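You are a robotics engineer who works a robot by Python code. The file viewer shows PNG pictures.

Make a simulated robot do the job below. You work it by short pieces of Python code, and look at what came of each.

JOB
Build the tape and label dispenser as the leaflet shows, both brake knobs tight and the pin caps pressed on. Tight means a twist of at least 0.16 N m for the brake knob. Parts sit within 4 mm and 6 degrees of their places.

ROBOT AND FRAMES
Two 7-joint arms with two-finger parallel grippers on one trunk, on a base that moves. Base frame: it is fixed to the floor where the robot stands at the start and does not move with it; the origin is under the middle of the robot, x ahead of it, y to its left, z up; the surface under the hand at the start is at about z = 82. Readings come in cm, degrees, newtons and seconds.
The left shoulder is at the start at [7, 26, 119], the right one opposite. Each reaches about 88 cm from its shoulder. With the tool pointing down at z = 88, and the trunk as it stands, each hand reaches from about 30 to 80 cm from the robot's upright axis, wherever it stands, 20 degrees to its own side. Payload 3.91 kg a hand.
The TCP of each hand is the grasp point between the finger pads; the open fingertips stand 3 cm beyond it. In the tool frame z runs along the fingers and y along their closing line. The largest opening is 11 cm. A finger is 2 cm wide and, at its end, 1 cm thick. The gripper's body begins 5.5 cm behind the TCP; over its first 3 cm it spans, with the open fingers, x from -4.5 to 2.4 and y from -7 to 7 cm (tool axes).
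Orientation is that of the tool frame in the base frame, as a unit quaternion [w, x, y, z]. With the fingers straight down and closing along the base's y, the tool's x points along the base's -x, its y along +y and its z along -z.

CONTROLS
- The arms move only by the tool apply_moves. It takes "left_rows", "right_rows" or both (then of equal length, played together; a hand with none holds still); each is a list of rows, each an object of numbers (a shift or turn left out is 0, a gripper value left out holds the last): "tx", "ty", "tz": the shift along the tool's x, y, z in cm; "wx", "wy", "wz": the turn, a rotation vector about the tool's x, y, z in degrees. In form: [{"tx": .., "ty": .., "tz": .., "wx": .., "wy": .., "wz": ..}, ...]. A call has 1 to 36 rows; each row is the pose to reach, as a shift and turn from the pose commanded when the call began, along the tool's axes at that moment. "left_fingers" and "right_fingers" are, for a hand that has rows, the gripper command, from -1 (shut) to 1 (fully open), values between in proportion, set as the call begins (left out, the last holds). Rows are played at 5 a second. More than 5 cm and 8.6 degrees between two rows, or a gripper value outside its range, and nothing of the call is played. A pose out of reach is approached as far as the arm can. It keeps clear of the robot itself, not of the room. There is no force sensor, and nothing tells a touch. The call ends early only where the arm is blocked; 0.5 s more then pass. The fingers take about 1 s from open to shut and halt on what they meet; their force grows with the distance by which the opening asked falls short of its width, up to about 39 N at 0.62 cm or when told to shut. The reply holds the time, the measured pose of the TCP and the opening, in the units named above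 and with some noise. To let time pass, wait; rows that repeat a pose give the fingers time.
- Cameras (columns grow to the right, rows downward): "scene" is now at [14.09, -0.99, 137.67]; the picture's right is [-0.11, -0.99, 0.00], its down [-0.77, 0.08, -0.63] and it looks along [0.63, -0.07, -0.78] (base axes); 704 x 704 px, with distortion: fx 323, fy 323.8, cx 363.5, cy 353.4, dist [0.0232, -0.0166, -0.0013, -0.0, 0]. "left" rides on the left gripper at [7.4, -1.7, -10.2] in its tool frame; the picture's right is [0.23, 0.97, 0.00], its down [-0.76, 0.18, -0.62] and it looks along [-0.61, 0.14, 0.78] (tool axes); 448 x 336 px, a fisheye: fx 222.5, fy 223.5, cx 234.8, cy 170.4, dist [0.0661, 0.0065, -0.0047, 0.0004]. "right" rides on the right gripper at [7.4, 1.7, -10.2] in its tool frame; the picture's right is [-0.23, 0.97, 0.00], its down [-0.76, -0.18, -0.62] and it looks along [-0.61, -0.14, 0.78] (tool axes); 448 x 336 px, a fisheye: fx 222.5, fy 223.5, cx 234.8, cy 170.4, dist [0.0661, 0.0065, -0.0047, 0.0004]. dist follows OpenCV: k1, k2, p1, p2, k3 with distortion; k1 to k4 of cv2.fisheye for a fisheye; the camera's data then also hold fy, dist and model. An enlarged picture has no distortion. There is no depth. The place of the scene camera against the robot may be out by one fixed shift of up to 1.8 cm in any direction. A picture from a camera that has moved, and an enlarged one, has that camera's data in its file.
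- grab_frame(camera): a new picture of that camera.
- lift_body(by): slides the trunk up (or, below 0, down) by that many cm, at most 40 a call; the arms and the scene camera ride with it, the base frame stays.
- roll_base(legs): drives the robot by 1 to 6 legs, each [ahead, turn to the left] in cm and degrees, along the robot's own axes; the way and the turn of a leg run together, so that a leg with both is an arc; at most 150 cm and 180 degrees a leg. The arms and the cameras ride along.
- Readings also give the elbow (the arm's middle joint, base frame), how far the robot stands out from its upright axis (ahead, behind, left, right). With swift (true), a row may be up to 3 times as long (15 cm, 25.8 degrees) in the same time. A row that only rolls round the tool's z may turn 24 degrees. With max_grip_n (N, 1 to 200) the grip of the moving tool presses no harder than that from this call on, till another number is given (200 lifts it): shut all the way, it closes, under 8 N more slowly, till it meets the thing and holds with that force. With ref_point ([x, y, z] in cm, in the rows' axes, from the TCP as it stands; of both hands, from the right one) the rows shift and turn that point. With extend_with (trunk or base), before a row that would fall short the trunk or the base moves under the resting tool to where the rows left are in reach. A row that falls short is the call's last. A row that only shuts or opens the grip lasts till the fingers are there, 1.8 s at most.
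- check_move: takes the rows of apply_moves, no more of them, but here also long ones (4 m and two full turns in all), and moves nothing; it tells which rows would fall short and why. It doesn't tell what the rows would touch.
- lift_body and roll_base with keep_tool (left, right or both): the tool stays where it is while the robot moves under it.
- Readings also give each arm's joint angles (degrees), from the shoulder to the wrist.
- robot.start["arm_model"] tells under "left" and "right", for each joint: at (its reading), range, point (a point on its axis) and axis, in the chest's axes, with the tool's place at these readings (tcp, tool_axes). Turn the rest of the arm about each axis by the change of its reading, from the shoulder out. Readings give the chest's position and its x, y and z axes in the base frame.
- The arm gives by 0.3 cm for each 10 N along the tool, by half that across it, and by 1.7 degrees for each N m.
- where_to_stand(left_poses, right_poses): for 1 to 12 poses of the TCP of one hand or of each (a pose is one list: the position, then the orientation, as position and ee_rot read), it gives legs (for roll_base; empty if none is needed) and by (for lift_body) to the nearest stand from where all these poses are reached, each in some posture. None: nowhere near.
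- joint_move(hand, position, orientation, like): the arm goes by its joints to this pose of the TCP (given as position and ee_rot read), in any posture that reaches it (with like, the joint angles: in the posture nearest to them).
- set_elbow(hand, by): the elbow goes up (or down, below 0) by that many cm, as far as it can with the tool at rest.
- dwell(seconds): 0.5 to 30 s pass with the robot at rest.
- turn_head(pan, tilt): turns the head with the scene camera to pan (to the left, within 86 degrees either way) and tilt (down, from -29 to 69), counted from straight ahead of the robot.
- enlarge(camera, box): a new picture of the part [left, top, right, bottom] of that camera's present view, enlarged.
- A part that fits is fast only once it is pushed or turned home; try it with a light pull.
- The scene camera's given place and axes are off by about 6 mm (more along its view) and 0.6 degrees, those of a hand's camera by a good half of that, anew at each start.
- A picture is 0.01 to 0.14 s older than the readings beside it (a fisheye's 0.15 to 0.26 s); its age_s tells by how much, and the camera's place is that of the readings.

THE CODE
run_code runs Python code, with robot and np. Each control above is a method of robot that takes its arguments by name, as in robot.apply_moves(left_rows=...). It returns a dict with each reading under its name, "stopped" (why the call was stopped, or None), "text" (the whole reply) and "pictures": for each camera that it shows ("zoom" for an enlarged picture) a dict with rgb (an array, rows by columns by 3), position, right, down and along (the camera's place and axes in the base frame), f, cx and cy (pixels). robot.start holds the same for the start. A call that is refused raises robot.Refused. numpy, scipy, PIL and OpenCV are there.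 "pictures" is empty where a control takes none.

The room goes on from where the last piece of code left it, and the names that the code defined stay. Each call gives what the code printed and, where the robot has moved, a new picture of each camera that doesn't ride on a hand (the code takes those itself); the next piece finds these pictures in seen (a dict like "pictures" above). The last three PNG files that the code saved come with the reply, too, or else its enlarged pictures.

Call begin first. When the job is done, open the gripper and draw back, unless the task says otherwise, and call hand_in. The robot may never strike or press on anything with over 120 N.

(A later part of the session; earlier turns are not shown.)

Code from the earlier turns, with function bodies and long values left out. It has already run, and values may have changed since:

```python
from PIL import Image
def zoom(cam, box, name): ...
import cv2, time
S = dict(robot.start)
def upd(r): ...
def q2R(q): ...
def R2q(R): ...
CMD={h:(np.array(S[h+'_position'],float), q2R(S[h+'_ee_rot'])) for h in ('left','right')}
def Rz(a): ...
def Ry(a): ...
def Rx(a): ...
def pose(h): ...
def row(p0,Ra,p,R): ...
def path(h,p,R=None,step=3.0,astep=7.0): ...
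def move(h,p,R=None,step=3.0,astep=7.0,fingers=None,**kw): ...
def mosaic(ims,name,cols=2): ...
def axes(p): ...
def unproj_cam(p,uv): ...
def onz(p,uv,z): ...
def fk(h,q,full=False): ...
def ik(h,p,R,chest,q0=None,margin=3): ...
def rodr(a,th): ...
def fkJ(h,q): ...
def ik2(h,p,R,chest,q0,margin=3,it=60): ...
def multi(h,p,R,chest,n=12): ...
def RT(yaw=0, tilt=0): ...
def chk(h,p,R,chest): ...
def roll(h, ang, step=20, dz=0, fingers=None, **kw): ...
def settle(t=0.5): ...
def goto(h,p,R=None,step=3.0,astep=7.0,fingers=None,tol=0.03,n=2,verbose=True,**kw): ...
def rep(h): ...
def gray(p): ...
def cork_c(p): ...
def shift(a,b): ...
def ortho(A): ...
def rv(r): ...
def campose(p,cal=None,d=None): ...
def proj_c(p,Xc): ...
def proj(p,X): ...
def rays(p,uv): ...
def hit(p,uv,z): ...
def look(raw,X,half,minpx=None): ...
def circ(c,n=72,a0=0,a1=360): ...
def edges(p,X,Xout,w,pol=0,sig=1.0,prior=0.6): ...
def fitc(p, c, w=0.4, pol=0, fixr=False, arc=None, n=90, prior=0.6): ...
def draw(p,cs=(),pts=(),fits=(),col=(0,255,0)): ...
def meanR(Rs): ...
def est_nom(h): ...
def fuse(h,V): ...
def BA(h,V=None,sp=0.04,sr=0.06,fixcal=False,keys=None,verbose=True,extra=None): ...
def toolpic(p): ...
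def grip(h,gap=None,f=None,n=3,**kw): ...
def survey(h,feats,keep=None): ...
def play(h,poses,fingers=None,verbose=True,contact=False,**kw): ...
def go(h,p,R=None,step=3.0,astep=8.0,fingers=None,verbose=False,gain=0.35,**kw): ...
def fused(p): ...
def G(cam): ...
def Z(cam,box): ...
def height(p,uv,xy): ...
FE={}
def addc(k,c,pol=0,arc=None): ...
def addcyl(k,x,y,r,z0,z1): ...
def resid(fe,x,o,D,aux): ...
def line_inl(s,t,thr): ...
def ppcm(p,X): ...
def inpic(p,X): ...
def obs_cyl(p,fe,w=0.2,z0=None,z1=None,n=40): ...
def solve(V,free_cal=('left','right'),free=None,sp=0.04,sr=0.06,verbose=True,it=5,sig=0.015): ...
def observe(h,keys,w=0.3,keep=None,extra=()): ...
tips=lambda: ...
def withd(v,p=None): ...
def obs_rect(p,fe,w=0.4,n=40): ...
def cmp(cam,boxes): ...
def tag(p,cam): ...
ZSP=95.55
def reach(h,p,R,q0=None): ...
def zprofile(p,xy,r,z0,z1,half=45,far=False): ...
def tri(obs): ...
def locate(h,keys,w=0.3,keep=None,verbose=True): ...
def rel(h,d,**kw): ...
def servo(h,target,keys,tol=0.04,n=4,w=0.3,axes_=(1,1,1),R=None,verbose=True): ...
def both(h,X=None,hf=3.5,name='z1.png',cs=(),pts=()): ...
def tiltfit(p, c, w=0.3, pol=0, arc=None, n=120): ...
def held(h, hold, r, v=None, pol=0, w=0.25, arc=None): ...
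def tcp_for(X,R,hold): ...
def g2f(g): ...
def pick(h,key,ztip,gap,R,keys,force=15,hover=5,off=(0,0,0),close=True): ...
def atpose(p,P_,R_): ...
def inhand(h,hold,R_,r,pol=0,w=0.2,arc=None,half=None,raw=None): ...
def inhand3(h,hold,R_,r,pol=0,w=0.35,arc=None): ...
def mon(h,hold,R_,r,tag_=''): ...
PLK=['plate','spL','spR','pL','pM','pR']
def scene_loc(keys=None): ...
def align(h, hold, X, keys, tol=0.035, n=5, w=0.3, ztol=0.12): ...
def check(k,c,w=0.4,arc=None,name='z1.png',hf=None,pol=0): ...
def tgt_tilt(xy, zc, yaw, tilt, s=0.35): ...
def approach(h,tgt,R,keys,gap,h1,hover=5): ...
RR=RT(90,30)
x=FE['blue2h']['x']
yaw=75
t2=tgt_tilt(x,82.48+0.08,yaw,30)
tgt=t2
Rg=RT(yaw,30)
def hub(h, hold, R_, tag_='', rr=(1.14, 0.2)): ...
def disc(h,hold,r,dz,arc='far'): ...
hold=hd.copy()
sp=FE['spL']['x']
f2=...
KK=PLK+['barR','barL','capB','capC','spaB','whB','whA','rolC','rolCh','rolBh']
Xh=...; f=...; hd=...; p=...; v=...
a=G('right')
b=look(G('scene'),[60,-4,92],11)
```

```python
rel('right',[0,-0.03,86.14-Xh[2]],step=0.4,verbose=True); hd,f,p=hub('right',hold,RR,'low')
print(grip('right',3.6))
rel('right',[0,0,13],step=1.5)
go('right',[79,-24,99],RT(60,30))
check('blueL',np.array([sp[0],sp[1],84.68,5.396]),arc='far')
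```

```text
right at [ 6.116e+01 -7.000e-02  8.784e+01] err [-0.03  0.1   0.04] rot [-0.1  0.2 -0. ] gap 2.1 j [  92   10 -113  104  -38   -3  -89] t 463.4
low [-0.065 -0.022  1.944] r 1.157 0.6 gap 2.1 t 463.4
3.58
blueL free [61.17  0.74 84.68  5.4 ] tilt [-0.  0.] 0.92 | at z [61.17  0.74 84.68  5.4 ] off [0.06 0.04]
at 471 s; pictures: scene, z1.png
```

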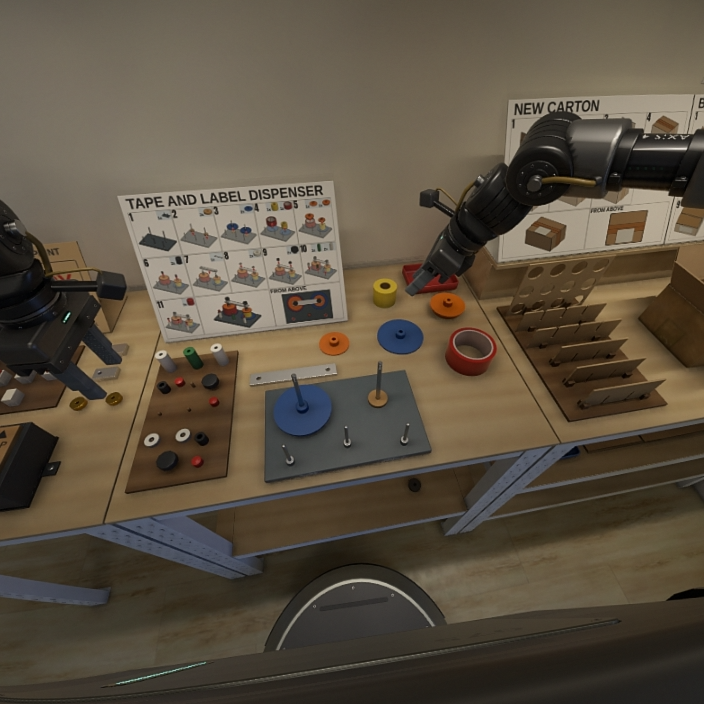

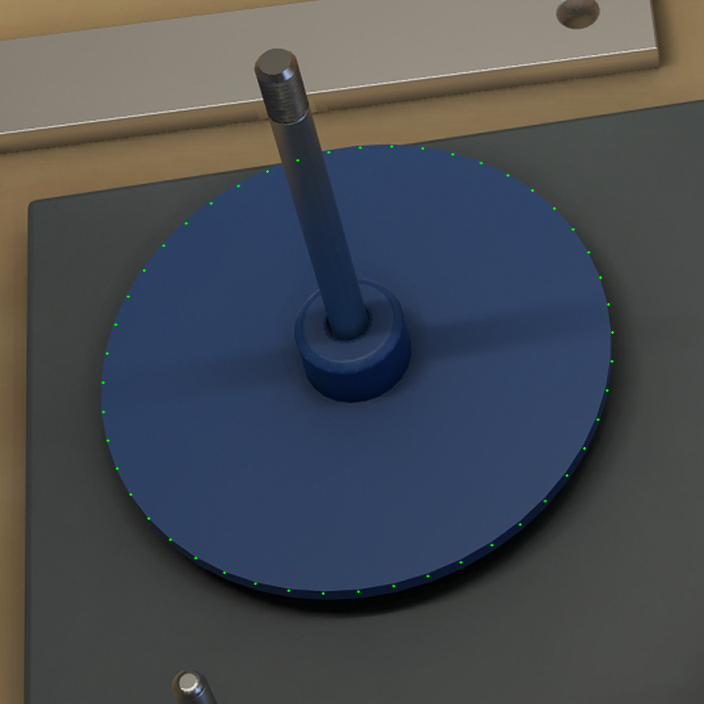

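```python
addc('blueL',[61.17,.74,84.68,5.396],0,'far')
def flatgrip(h,tf,yaw,tilt,keys,gap,D,force,h1,hover=6,first=1,tries=3):
    # tf(yaw) -> TCP target; D: width across corners
    flat=D*np.cos(np.pi/8); tgt=tf(yaw); v=approach(h,tgt,RT(yaw,tilt),keys,gap,h1,hover); sg=first; y0=yaw; d0=None
    for i in range(tries+1):
        g=grip(h,f=-1,max_grip_n=force); print('yaw',round(yaw,1),'gap',g,'flat',round(flat,2))
        if g<flat+0.012 or i==tries: break
        d=22.5-np.degrees(np.arccos(min(1,(g+0.025)/D)))
        if d0 is not None and d>d0*0.8: sg=-sg
        d0=d; grip(h,gap); yaw+=sg*d; t2=tf(yaw); go(h,t2+(CMD[h][0]-tgt),RT(yaw,tilt),gain=0); tgt=t2
        v=servo(h,tgt,keys,tol=0.06,n=2)
    return v,yaw
x=FE['blue1h']['x']
v,yaw=flatgrip('right',lambda y:tgt_tilt(x,82.48+0.08,y,30),60,30,['blue1','orS','orSh','yel','yelh','barR'],3.4,2.3,10,1.8,first=1)
Rg=RT(yaw,30); hold=v['R'].T@(x[:3]-v['P']); print(hold.round(3))
hd,f,p=hub('right',hold,Rg,'closed')
rel('right',[0,0,1.0],step=0.4); hd,f,p=hub('right',hd,Rg,'lift')
settle(2); rel('right',[0,0,1]); rel('right',[0,0,-1]); hd,f,p=hub('right',hd,Rg,'down')
f2,b=disc('right',hd,5.396,-1.41,None)
mosaic([cv2.resize(draw(p,fits=[f]),(704,704)),draw(b,fits=[f2])],'z1.png')
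```

```text
servo e [-0.056 -0.027  0.036] +- [0.016 0.013 0.013] ['blue1', 'orS', 'orSh', 'barR']
  servo e [ 0.085 -0.028 -0.068] +- [0.019 0.012 0.019] ['blue1', 'orS']
  servo e [-0.03   0.072  0.061] +- [0.016 0.012 0.019] ['blue1', 'orS', 'barR']
  servo e [-0.053 -0.033 -0.023] +- [0.019 0.012 0.019] ['blue1', 'orS']
yaw 60 gap 2.18 flat 2.12
  servo e [ 0.01   0.008 -0.041] +- [0.021 0.019 0.025] ['blue1']
yaw 66.0 gap 2.19 flat 2.12
  servo e [ 0.062 -0.069 -0.033] +- [0.017 0.011 0.016] ['blue1', 'orS', 'orSh']
  servo e [-0.033  0.031  0.033] +- [0.017 0.011 0.016] ['blue1', 'orS', 'orSh']
yaw 59.1 gap 2.16 flat 2.12
  servo e [-0.03  -0.043  0.034] +- [0.017 0.011 0.017] ['blue1', 'orS', 'orSh']
yaw 54.8 gap 2.14 flat 2.12
[-0.059 -0.005  1.875]
closed [-0.07  -0.     1.868] r 1.148 0.74 gap 2.14 t 495.7
lift [-7.000e-02 -1.000e-03  1.868e+00] r 1.148 0.77 gap 2.14 t 497.3
down [-7.000e-02 -1.000e-03  1.868e+00] r 1.148 0.78 gap 2.14 t 501.7
scene disc [ 79.3  -21.63  83.56   5.4 ] pred [ 79.29 -21.63  83.57] tilt [-0.  0.] 0.79
at 502 s; pictures: scene, z1.png
```

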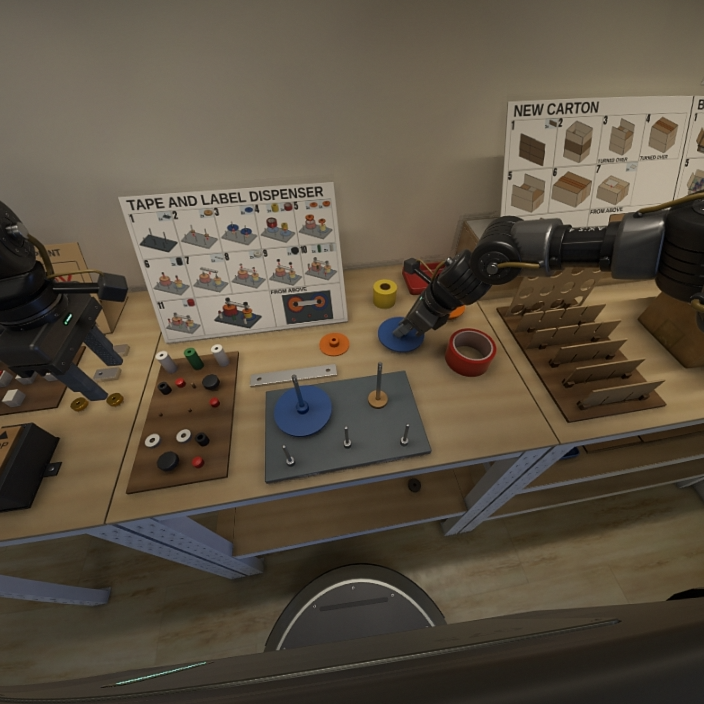

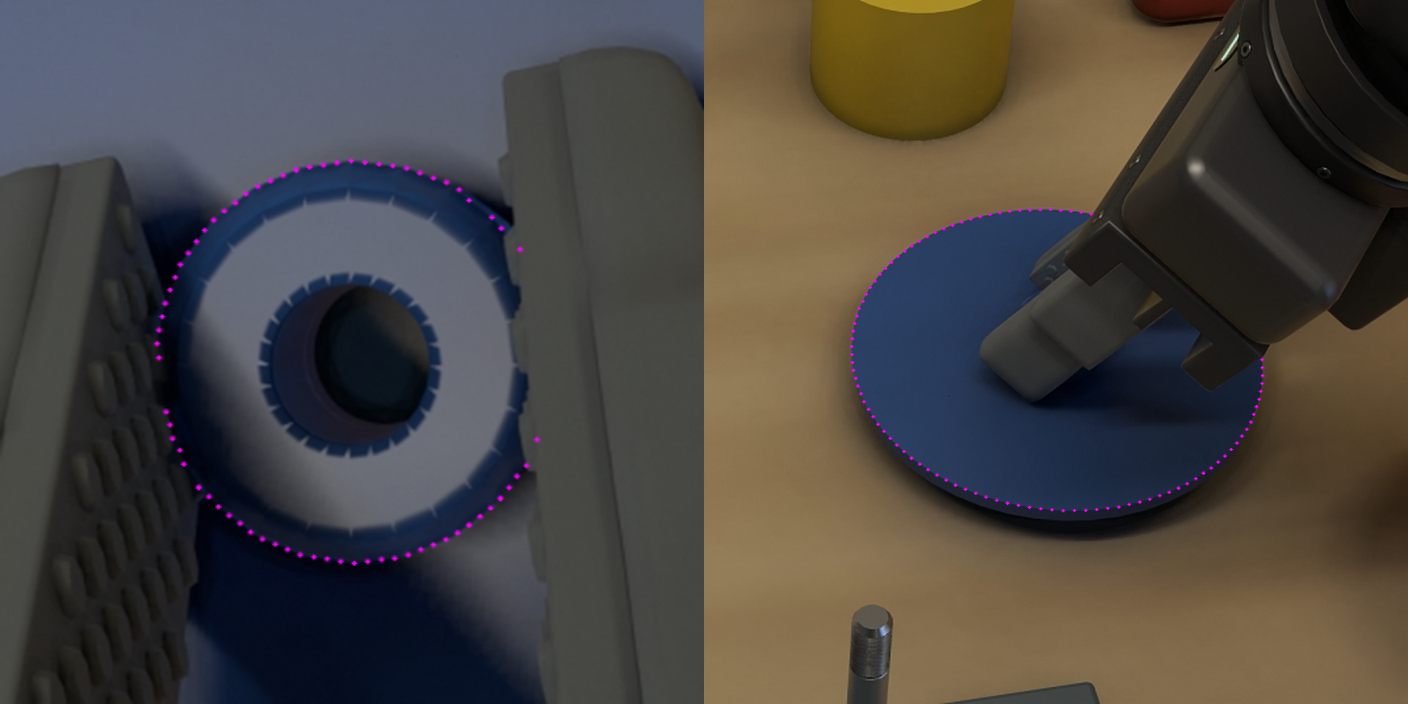

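```python
hold=hd.copy(); sp=FE['spR']['x']; KK=['plate','spL','pL','pM','pR','barR','barL','blueL','orS','orSh']
go('right',tcp_for([79.2,-21.5,99.5],Rg,hold),Rg,step=1.5)
go('right',tcp_for([sp[0],sp[1],99.5],RR,hold),RR,step=1.5,astep=4,verbose=True); hd,f,p=hub('right',hold,RR,'over')
ok=S['right_finger_gap']>2.0 and np.abs(hd-hold).max()<0.1
if ok:
    X=[sp[0],sp[1],ZSP+1.8+0.4]
    go('right',tcp_for(X,RR,hold),RR,step=0.6)
    v,e=align('right',hold,X,KK,tol=0.055); ok=np.abs(e[:2]).max()<0.08
    a=withd(v,look(withd(v),X,1.3)); a=cv2.resize(draw(a,cs=[[*sp[:2],ZSP,.28]]),(704,704))
if ok:
    rel('right',[0,0,-2.4],step=0.3,verbose=True); hd,f,p=hub('right',hold,RR,'in')
    v=locate('right',KK); Xh=v['P']+v['R']@hd; print(Xh.round(3))
    mosaic([a,cv2.resize(p['rgb'],(704,704))],'z1.png')
```

```text
right at [ 62.03 -14.56 101.13] err [-0.08 -0.02 -0.02] rot [-0.  -0.   0.2] gap 2.14 j [ 108   34 -108  118  -46   12  -91] t 508.0
over [-6.900e-02  1.000e-03  1.869e+00] r 1.147 0.76 gap 2.14 t 508.0
  align e [-0.051  0.06   0.114] +- [0.015 0.016 0.009] ['plate', 'spL', 'pL', 'pM', 'barR', 'blueL', 'orS', 'orSh']
  align e [ 0.001 -0.037  0.037] +- [0.015 0.016 0.009] ['plate', 'spL', 'pL', 'pM', 'barR', 'blueL', 'orS', 'orSh']
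right at [ 62.05 -14.6   97.13] err [-0.   -0.17  0.07] rot [-0.  -0.   0.1] gap 2.14 j [ 103   34 -109  117  -45    8  -94] t 513.1
in [-6.900e-02 -1.000e-03  1.869e+00] r 1.147 0.74 gap 2.14 t 513.1
  loc [ 62.088 -14.518  97.017] d [ 0.03  0.07 -0.04] +- [0.014 0.019 0.008] {'plate': 0.023, 'pM': 0.009, 'pR': 0.006, 'barR': 0.013, 'orS': 0.008, 'orSh': 0.004}
[ 62.086 -13.641  95.364]
at 513 s; pictures: scene, z1.png
```

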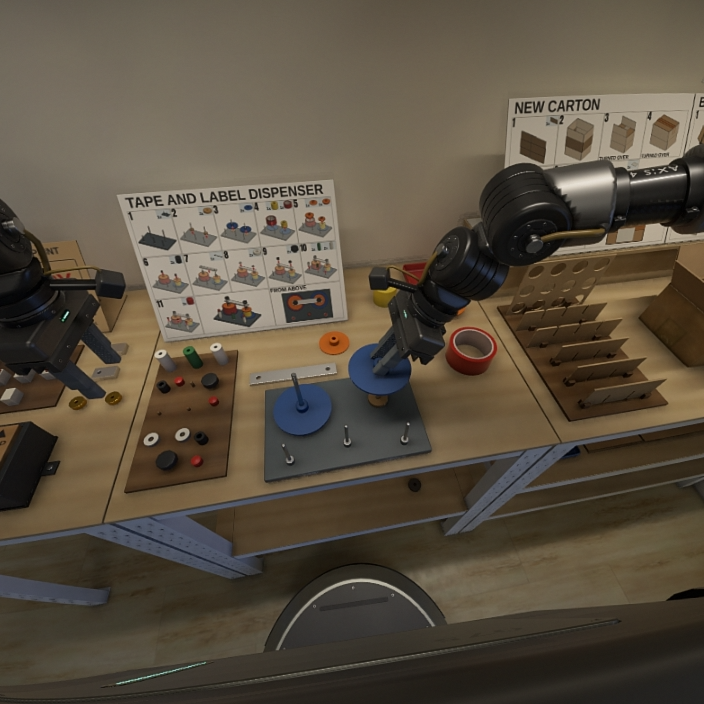

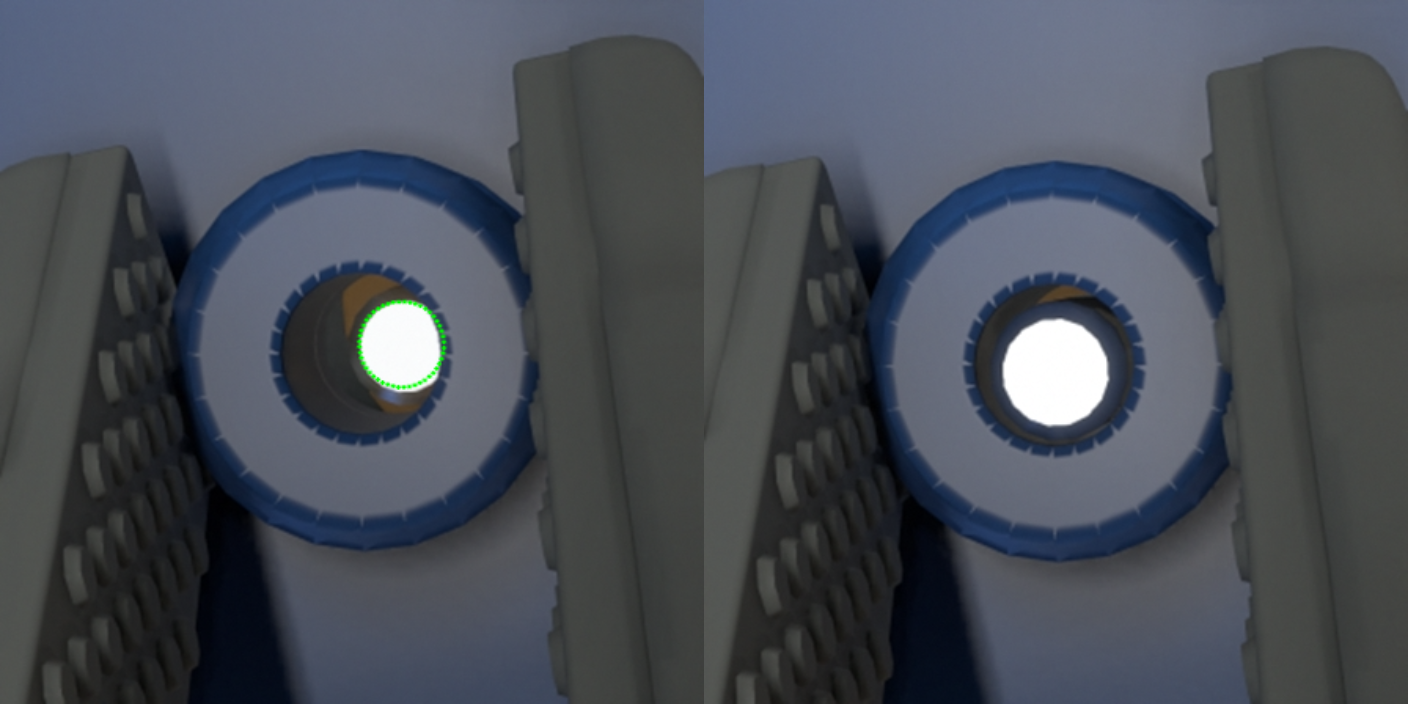

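```python
rel('right',[sp[0]-Xh[0],sp[1]-Xh[1],-6.5],step=0.6,verbose=True); hd,f,p=hub('right',hold,RR,'mid')
v=locate('right',KK); Xh=v['P']+v['R']@hd; print(Xh.round(3))
rel('right',[sp[0]-Xh[0],sp[1]-Xh[1],86.14-Xh[2]],step=0.4,verbose=True); hd,f,p=hub('right',hold,RR,'low')
print(grip('right',3.6))
rel('right',[0,0,13],step=1.5)
go('right',[71.2,-35.1,98],RT(45,0),fingers=1)
check('blueR',np.array([sp[0],sp[1],84.68,5.396]),arc='far')
```

```text
right at [ 62.03 -14.66  90.56] err [-0.05 -0.2  -0.  ] rot [-0.  -0.   0.1] gap 2.14 j [  96   32 -113  114  -41    2 -100] t 516.2
mid [-6.900e-02 -1.000e-03  1.869e+00] r 1.146 0.63 gap 2.14 t 516.2
  loc [ 62.102 -14.549  90.503] d [0.02 0.14 0.02] +- [0.01  0.013 0.007] {'plate': 0.019, 'pM': 0.01, 'pR': 0.008, 'barR': 0.014, 'orS': 0.01, 'orSh': 0.004}
[ 62.099 -13.67   88.852]
right at [ 62.08 -14.45  87.8 ] err [-0.01  0.01 -0.05] rot [-0.  -0.   0.1] gap 2.14 j [  93   32 -114  112  -39    0 -103] t 518.5
low [-6.900e-02 -1.000e-03  1.869e+00] r 1.146 0.63 gap 2.14 t 518.5
3.63
blueR free [ 62.13 -13.63  84.73   5.4 ] tilt [-0.   0.1] 0.94 | at z [ 62.15 -13.64  84.68   5.4 ] off [0.04 0.03]
at 526 s; pictures: scene, z1.png
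```

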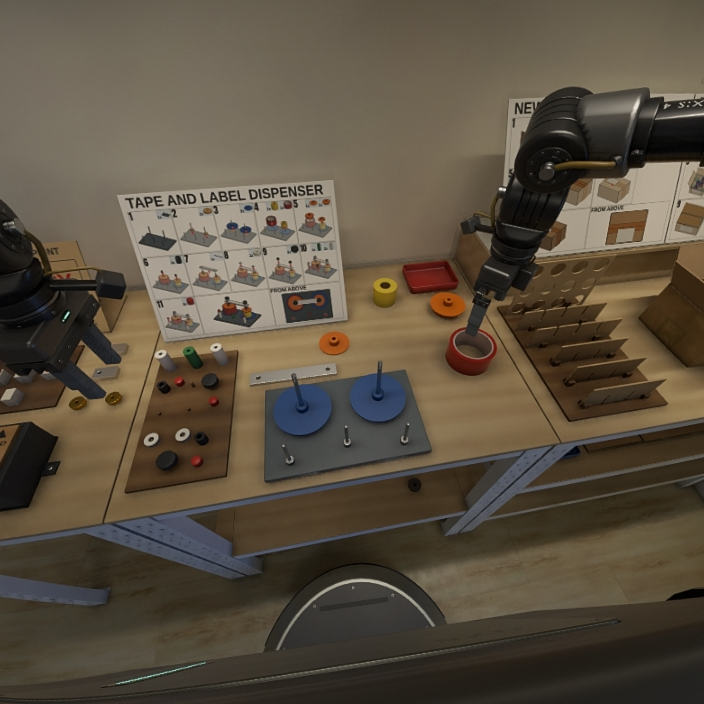

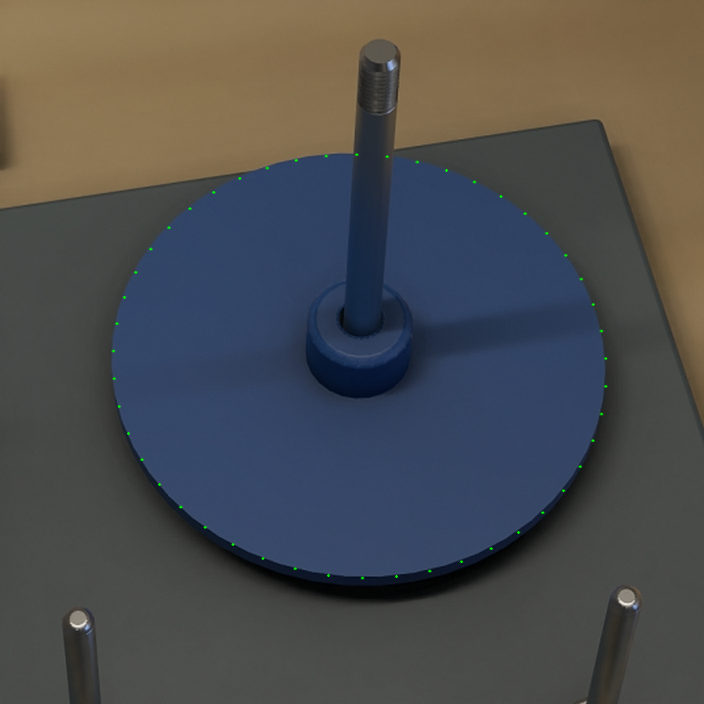

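```python
addc('blueR',[62.15,-13.64,84.68,5.396],0,'far')
x=FE['tape']['x']; R90=RT(90,0)
tgt=np.array([x[0],x[1],87.97])
v=approach('right',tgt,R90,['tape','tapew','blueR','spR','pR','plate','orS'],11,2.4,hover=6)
print(grip('right',f=-1,max_grip_n=14))
hold=v['R'].T@(x[:3]-v['P']); print(hold.round(3))
hd=mon('right',hold,R90,4.118,'closed')
a,b=both('right',x[:3],6)
```

```text
servo e [ 0.032  0.127 -0.032] +- [0.017 0.016 0.014] ['tape', 'tapew']
  servo e [-0.019  0.027  0.01 ] +- [0.017 0.015 0.014] ['tape', 'tapew']
  servo e [ 0.007 -0.069  0.104] +- [0.015 0.014 0.013] ['tape', 'tapew']
  servo e [-0.018  0.019 -0.065] +- [0.015 0.014 0.013] ['tape', 'tapew']
  servo e [-0.032  0.003  0.06 ] +- [0.015 0.014 0.013] ['tape', 'tapew']
9.67
[ 0.004 -0.031  1.024]
closed [0.003 0.012 1.013] [-0.2  0. ] 1.0 gap 9.67 t 536.6
at 537 s; pictures: scene, z1.png
```

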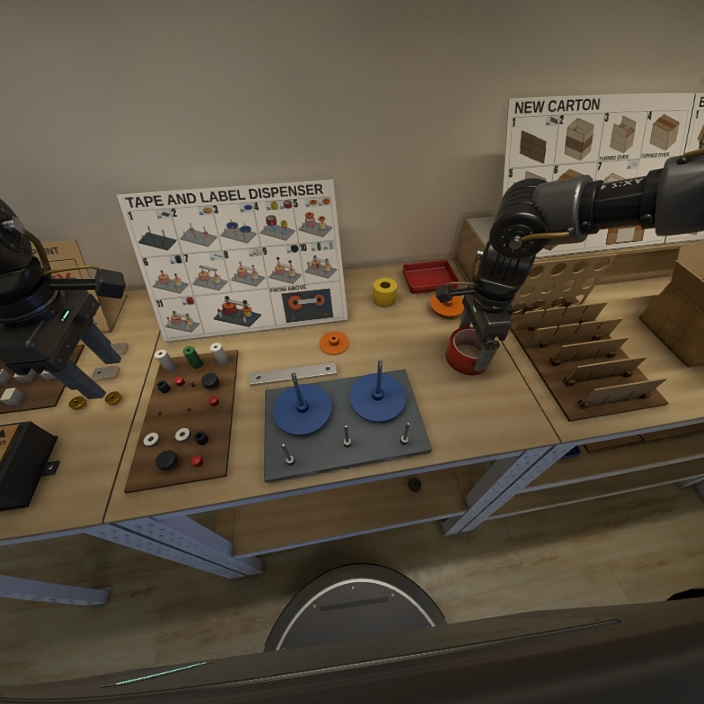

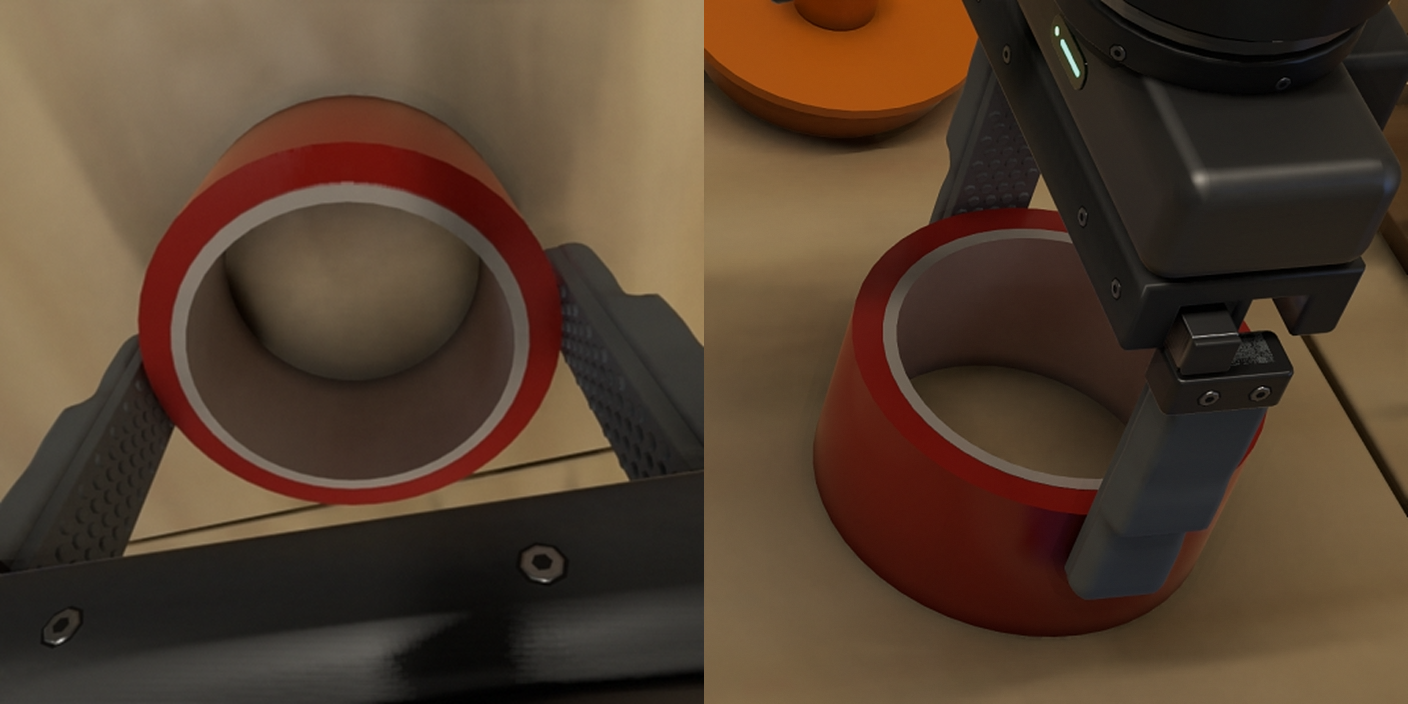

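```python
rel('right',[0,0,0.8],step=0.4); hd=mon('right',hd,R90,4.118,'lift')
settle(3); hd=mon('right',hd,R90,4.118,'wait')
for d in ([0,0,1.5],[0,0,-1.5],[0,2,0],[0,-2,0]): rel('right',d)
roll('right',20,step=7); roll('right',-20,step=7); settle()
hd=mon('right',hd,R90,4.118,'shaken')
Image.fromarray(G('right')['rgb']).save('z1.png')
```

```text
lift [0.003 0.01  1.014] [-0.2  0. ] 1.0 gap 9.67 t 537.9
wait [0.003 0.012 1.012] [-0.2  0. ] 1.0 gap 9.67 t 540.9
shaken [0.003 0.01  1.014] [-0.2  0. ] 1.0 gap 9.67 t 548.3
at 548 s; pictures: scene, z1.png
```

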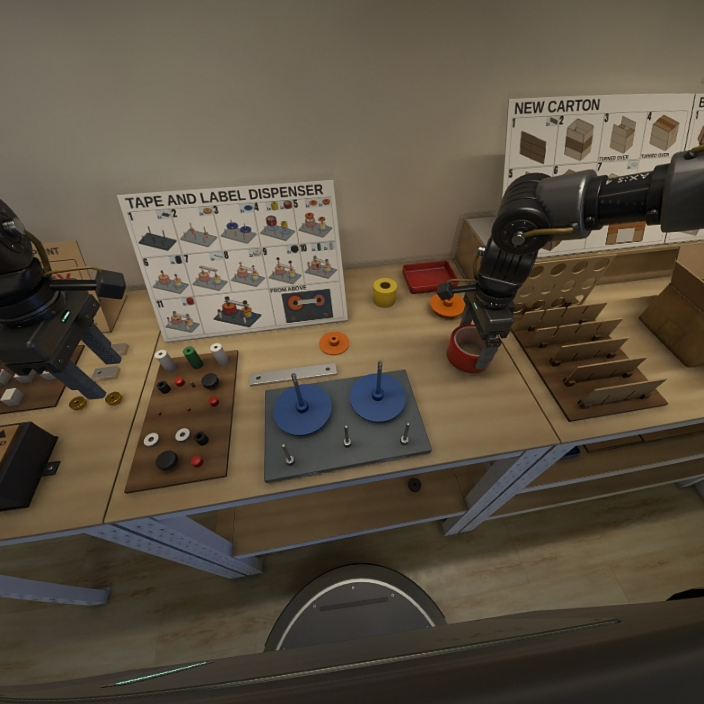

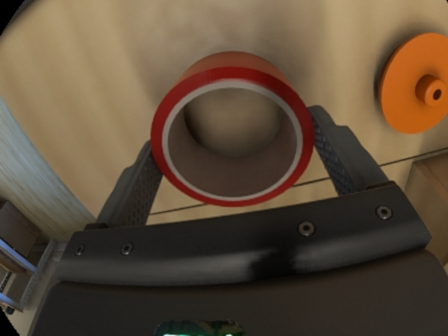

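```python
hold=hd.copy(); sp=FE['spL']['x']; KK=['plate','spL','pL','pM','pR','barR','barL','capB','capC','spaB','whB','whA','rolC','rolCh']
go('right',[71.2,-35.1,103.5],R90,step=1.5)
r=go('right',[sp[0],sp[1],103.5],R90,step=1.5,verbose=True); hd=mon('right',hold,R90,4.118,'over')
ok=not r['stopped'] and np.abs(hd-hold).max()<0.1
if ok:
    X=np.array([sp[0],sp[1],84.68+4.8+1.0])
    r=go('right',tcp_for(X,R90,hold),R90,step=1.0,verbose=True)
    v,e=align('right',hold,X,KK,tol=0.06); ok=np.abs(e[:2]).max()<0.1 and not r['stopped']
if ok:
    rel('right',e+[0,0,-0.96],step=0.25,verbose=True); hd=mon('right',hold,R90,4.118,'down')
    v=locate('right',KK); Xh=v['P']+v['R']@hd; print(Xh.round(3))
a,b=both('right',[sp[0],sp[1],89],7)
```

```text
right at [ 61.04   0.71 103.65] err [-0.08  0.01  0.15] rot [ 0.2 -0.2  0. ] gap 9.67 j [ 116   -8 -104   91  -71   25  -80] t 557.2
over [0.002 0.012 1.011] [-0.1  0. ] 1.0 gap 9.67 t 557.2
right at [61.27  0.68 91.43] err [ 0.16 -0.01 -0.06] rot [ 0.3 -0.2  0. ] gap 9.67 j [ 104  -10 -113   90  -64   13  -79] t 560.7
  align e [-0.088  0.089  0.009] +- [0.011 0.015 0.017] ['plate', 'spL', 'pL', 'pM']
  align e [-0.006 -0.033 -0.019] +- [0.011 0.015 0.017] ['plate', 'spL', 'pL', 'pM']
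right at [60.96  0.76 90.56] err [-0.11  0.02  0.07] rot [-0.1  0.1  0. ] gap 9.67 j [ 103  -11 -113   90  -64   12  -79] t 563.8
down [1.000e-03 1.200e-02 1.012e+00] [-0.   0.1] 0.97 gap 9.67 t 563.8
  loc [61.033  0.654 90.577] d [ 0.07 -0.   -0.01] +- [0.01  0.015 0.016] {'plate': 0.019, 'spL': 0.012, 'pL': 0.007}
[61.046  0.656 89.565]
at 564 s; pictures: scene, z1.png
```

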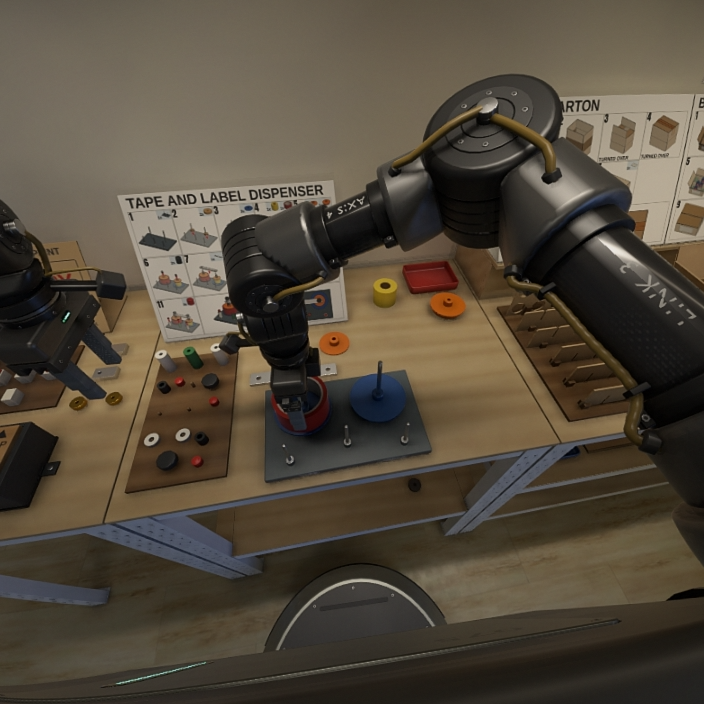

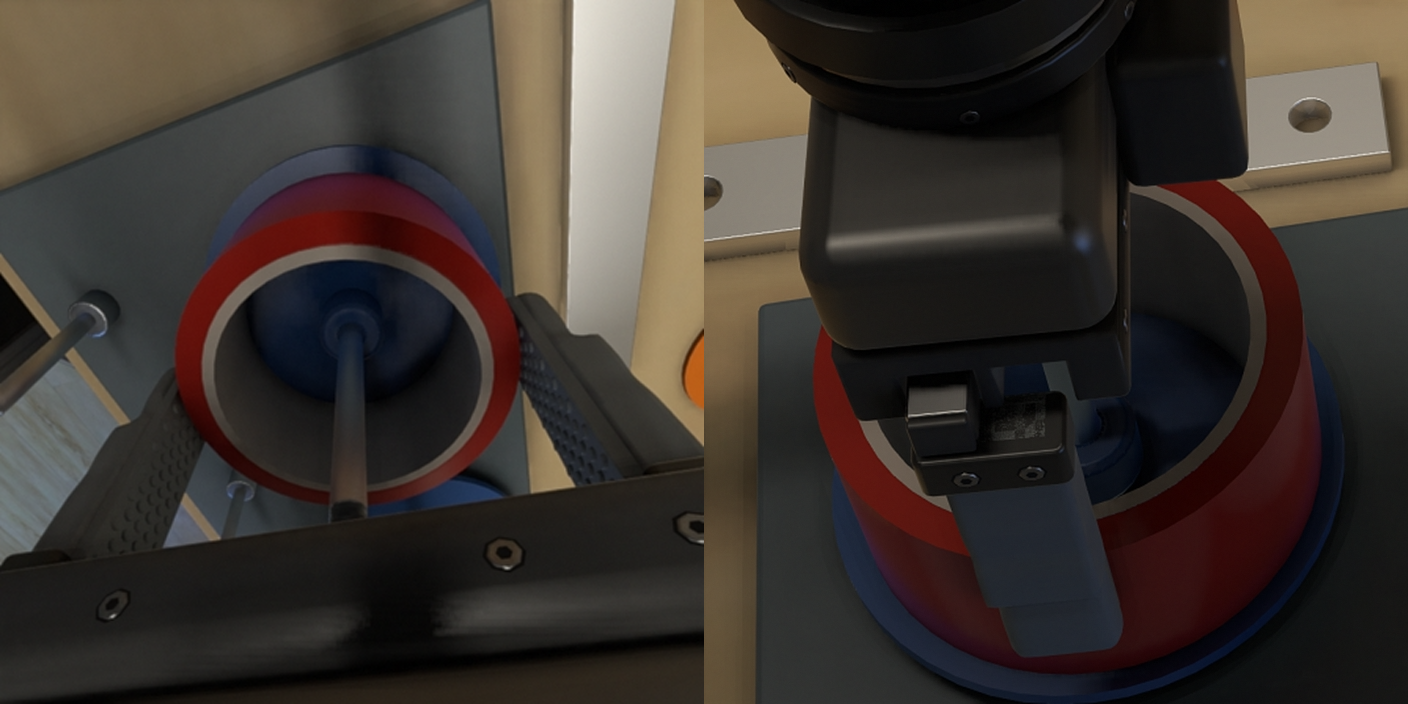

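```python
rel('right',[0.06,0.04,-0.06])
print(grip('right',11))
rel('right',[0,0,11],step=1.5)
go('right',[74,-21,101],RT(0,30),fingers=g2f(7.2))
check('tapeL',np.array([sp[0],sp[1],89.48,4.118]),hf=6,pol=-1)
x=FE['yel']['x']
tgt=tgt_tilt(x,83.5,0,30,0.8); print(tgt)
r=go('right',tgt+[0,0,7],RT(0,30),verbose=True)
a=G('right'); b=look(G('scene'),[90,-18,92],14); mosaic([cv2.resize(a['rgb'],(896,672)),b['rgb']],'z2.png')
```

```text
10.96
tapeL free [61.14  0.66 89.51  4.12] tilt [-0.  0.] 0.97 | at z [61.16  0.66 89.48  4.12] off [ 0.05 -0.04]
[ 90.76263601 -19.75972032  86.52879418]
right at [ 90.87 -19.77  93.43] err [ 0.11 -0.01 -0.1 ] rot [-0.2 -0.   0.2] gap 7.19 j [  97    9 -116   58  -53   -5  -37] t 574.9
at 575 s; pictures: scene, z1.png, z2.png
```

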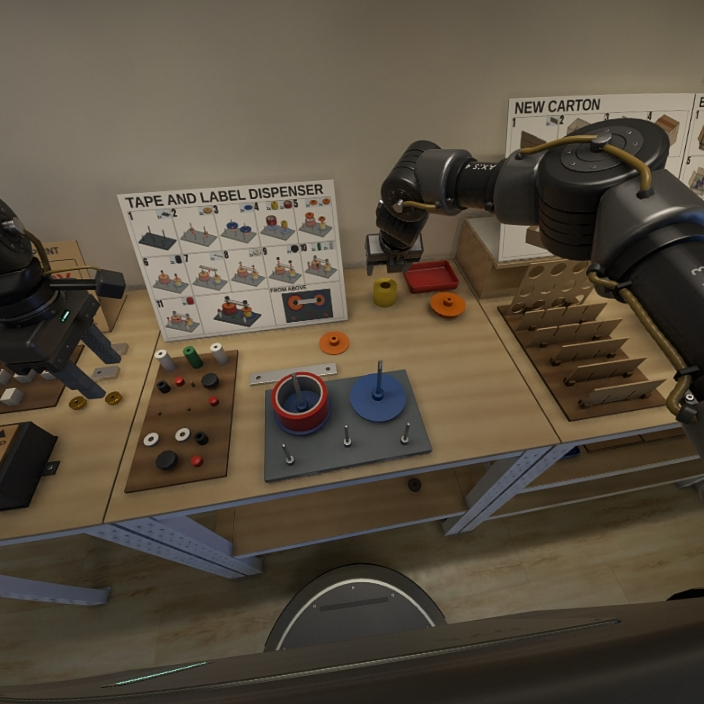

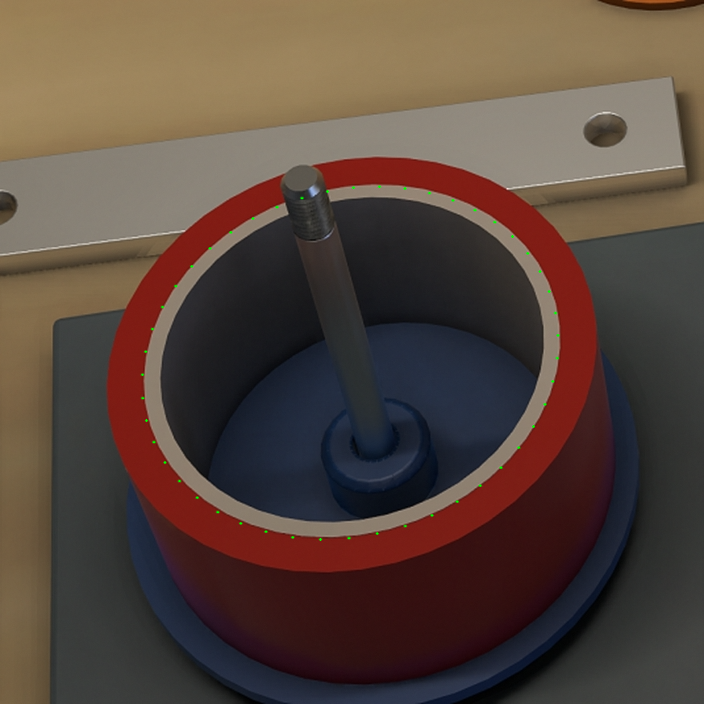

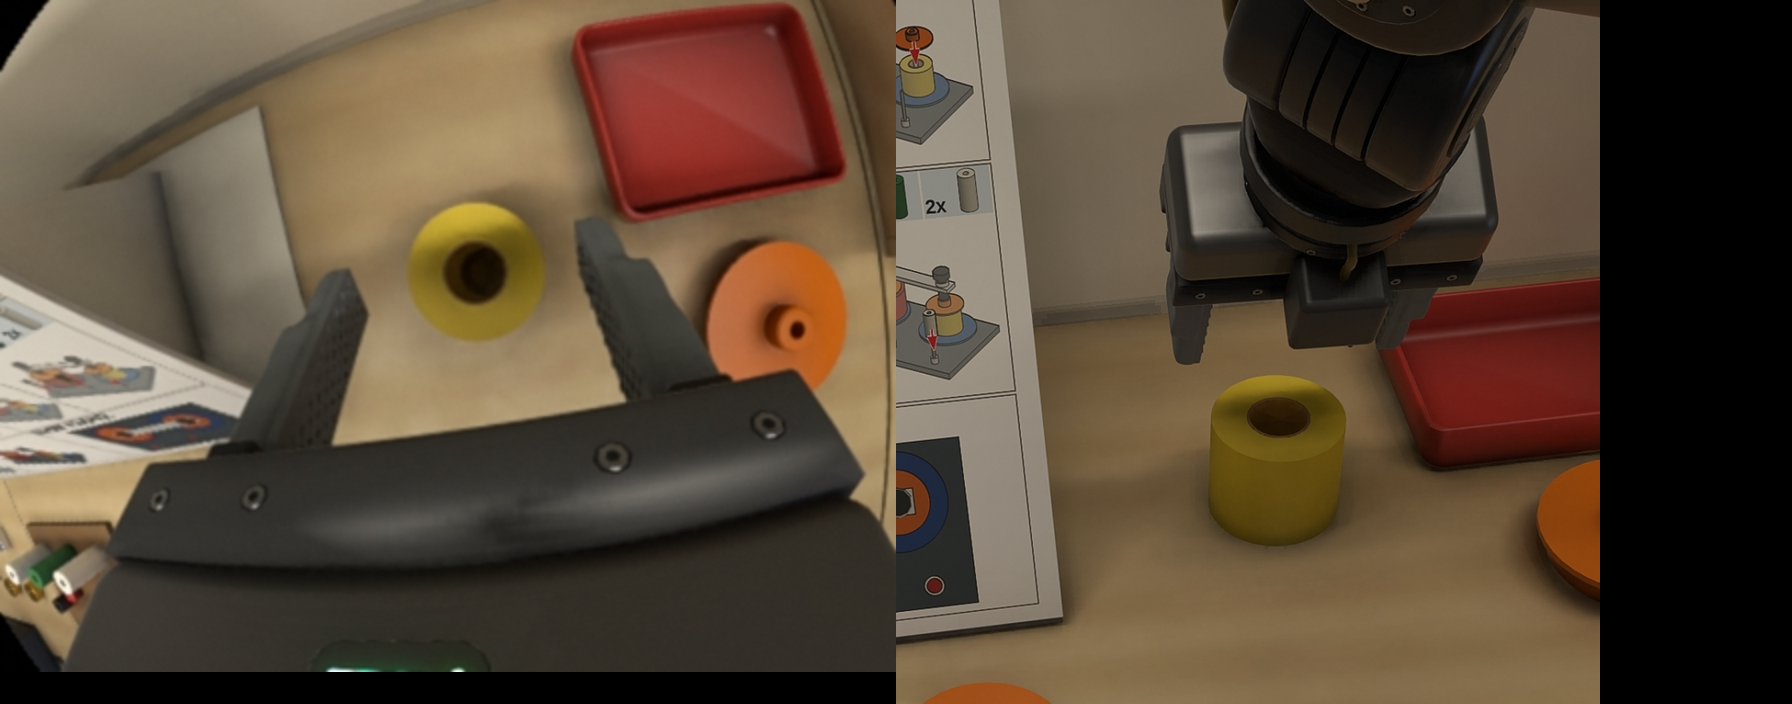

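```python
addc('tapeL',[61.15,.66,89.49,4.118],-1)
FE['yel']['arc']=None; FE['yel']['pol']=0
R0t=RT(0,30)
v=approach('right',tgt,R0t,['yel','yelh','orL','orLh'],7.2,3.8,hover=7)
print(grip('right',f=-1,max_grip_n=14))
hold=v['R'].T@(x[:3]-v['P']); print(hold.round(3))
def top(h,hold,R_,r,tag_='',pol=0,arc=None,w=.2):
    hd,f,p=inhand(h,hold,R_,r,pol,w,arc); print(tag_,hd.round(3),'r',f['c'][3].round(3),round(f['frac'],2),'gap',S[h+'_finger_gap'],'t',S['clock']); return hd,f,p
hd,f,p=top('right',hold,R0t,1.239,'closed',1)
rel('right',[0,0,0.8],step=0.4); hd,f,p=top('right',hd,R0t,1.239,'lift',1)
settle(3)
for d in ([0,0,1.5],[0,0,-1.5],[-2,0,0]): rel('right',d)
hd,f,p=top('right',hd,R0t,1.239,'shaken',1)
a,b=both('right',pose('right')[0]+R0t@hd,4)
```

```text
servo e [ 0.067 -0.01  -0.045] +- [0.015 0.013 0.012] ['yel', 'yelh', 'orL', 'orLh']
  servo e [-0.029  0.019 -0.017] +- [0.013 0.013 0.015] ['yel', 'yelh']
5.74
[ 1.342 -0.024  0.405]
closed [1.361 0.006 0.415] r 1.245 0.87 gap 5.74 t 582.3
lift [1.361 0.004 0.415] r 1.245 0.92 gap 5.74 t 583.6
shaken [1.363 0.003 0.417] r 1.244 0.81 gap 5.74 t 590.2
at 590 s; pictures: scene, z1.png
```

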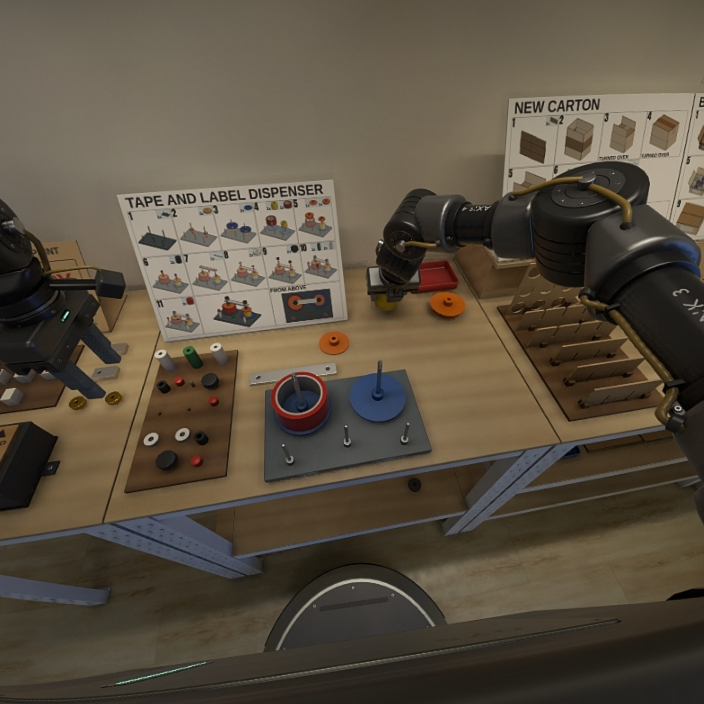

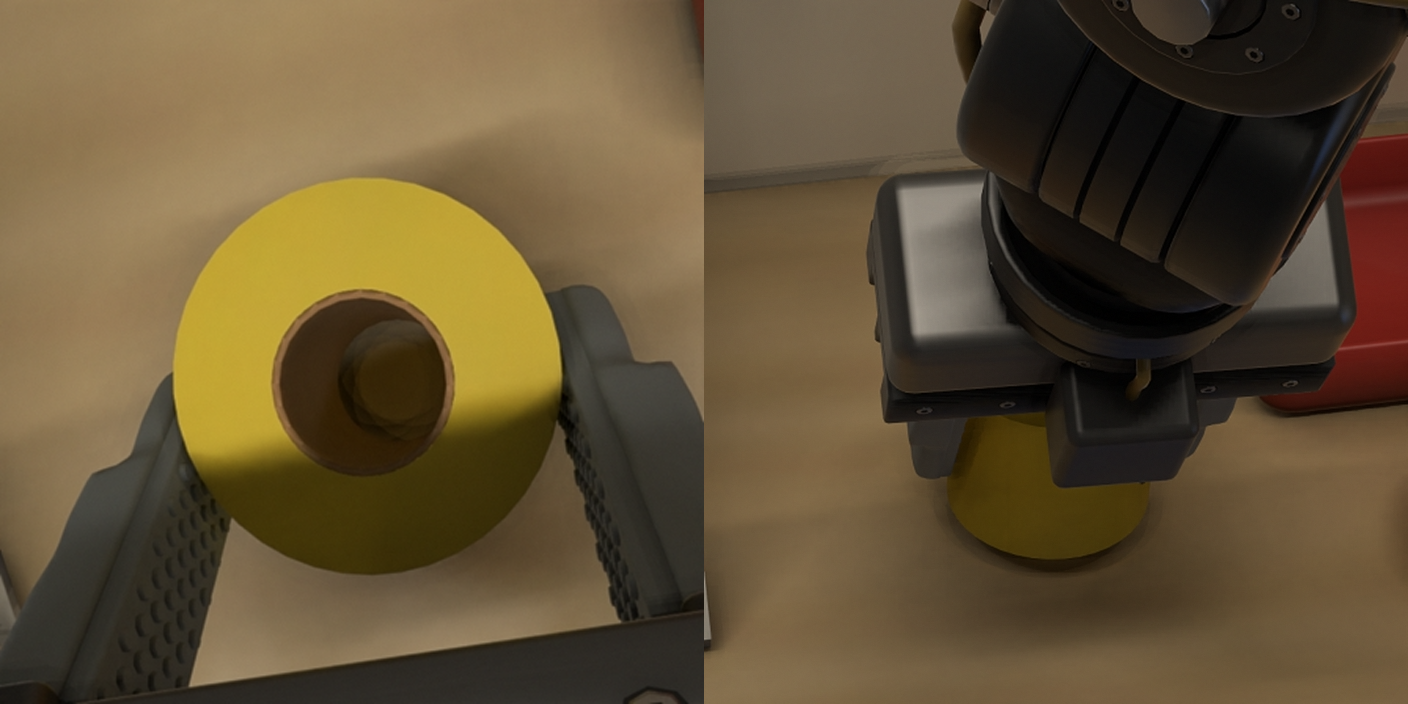

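```python
hold=hd.copy()
rel('right',[-9,-3,0],step=1.0); rel('right',[0,0,-0.78],step=0.3)
print(grip('right',7.0))
P_,R_=pose('right'); X=P_+R_@hold; X[2]=86.87
v=locate('right',['orL','orLh','orS','orSh']); f=fitc(withd(v,look(withd(v),X,3.5)),[*X,2.894],0.3); print(f['c'])
FE['yel']['x'][:2]=f['c'][:2]; FE['yelh']['x'][:2]=f['c'][:2]; x=FE['yel']['x']
tgt=tgt_tilt(x,83.5,0,30,0.8); rel('right',tgt-v['P'])
for yaw in (8,16,24):
    t2=tgt_tilt(x,83.5,yaw,30,0.8); go('right',t2+(CMD['right'][0]-tgt),RT(yaw,30),gain=0); tgt=t2
    v=servo('right',tgt,['yel','yelh'],tol=0.08,n=2)
    g=grip('right',f=-1,max_grip_n=14); print(yaw,g)
    if g<5.62 or yaw==24: break
    grip('right',7.0)
a,b=both('right',x[:3],4)
```

```text
6.96
  loc [ 79.806 -22.832  86.515] d [ 0.02  0.03 -0.03] +- [0.014 0.017 0.005] {'orL': 0.011, 'orLh': 0.007, 'orS': 0.006, 'orSh': 0.004}
[ 81.1977705  -22.86437149  86.87         2.89408743]
  servo e [-0.034  0.008 -0.033] +- [0.013 0.013 0.015] ['yel', 'yelh']
8 5.76
  servo e [ 0.075 -0.098 -0.006] +- [0.013 0.013 0.015] ['yel', 'yelh']
  servo e [-0.053  0.059 -0.028] +- [0.013 0.013 0.015] ['yel', 'yelh']
16 5.62
  servo e [-0.147 -0.121 -0.06 ] +- [0.013 0.013 0.015] ['yel', 'yelh']
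  servo e [0.068 0.073 0.07 ] +- [0.013 0.013 0.015] ['yel', 'yelh']
24 5.72
at 613 s; pictures: scene, z1.png
```

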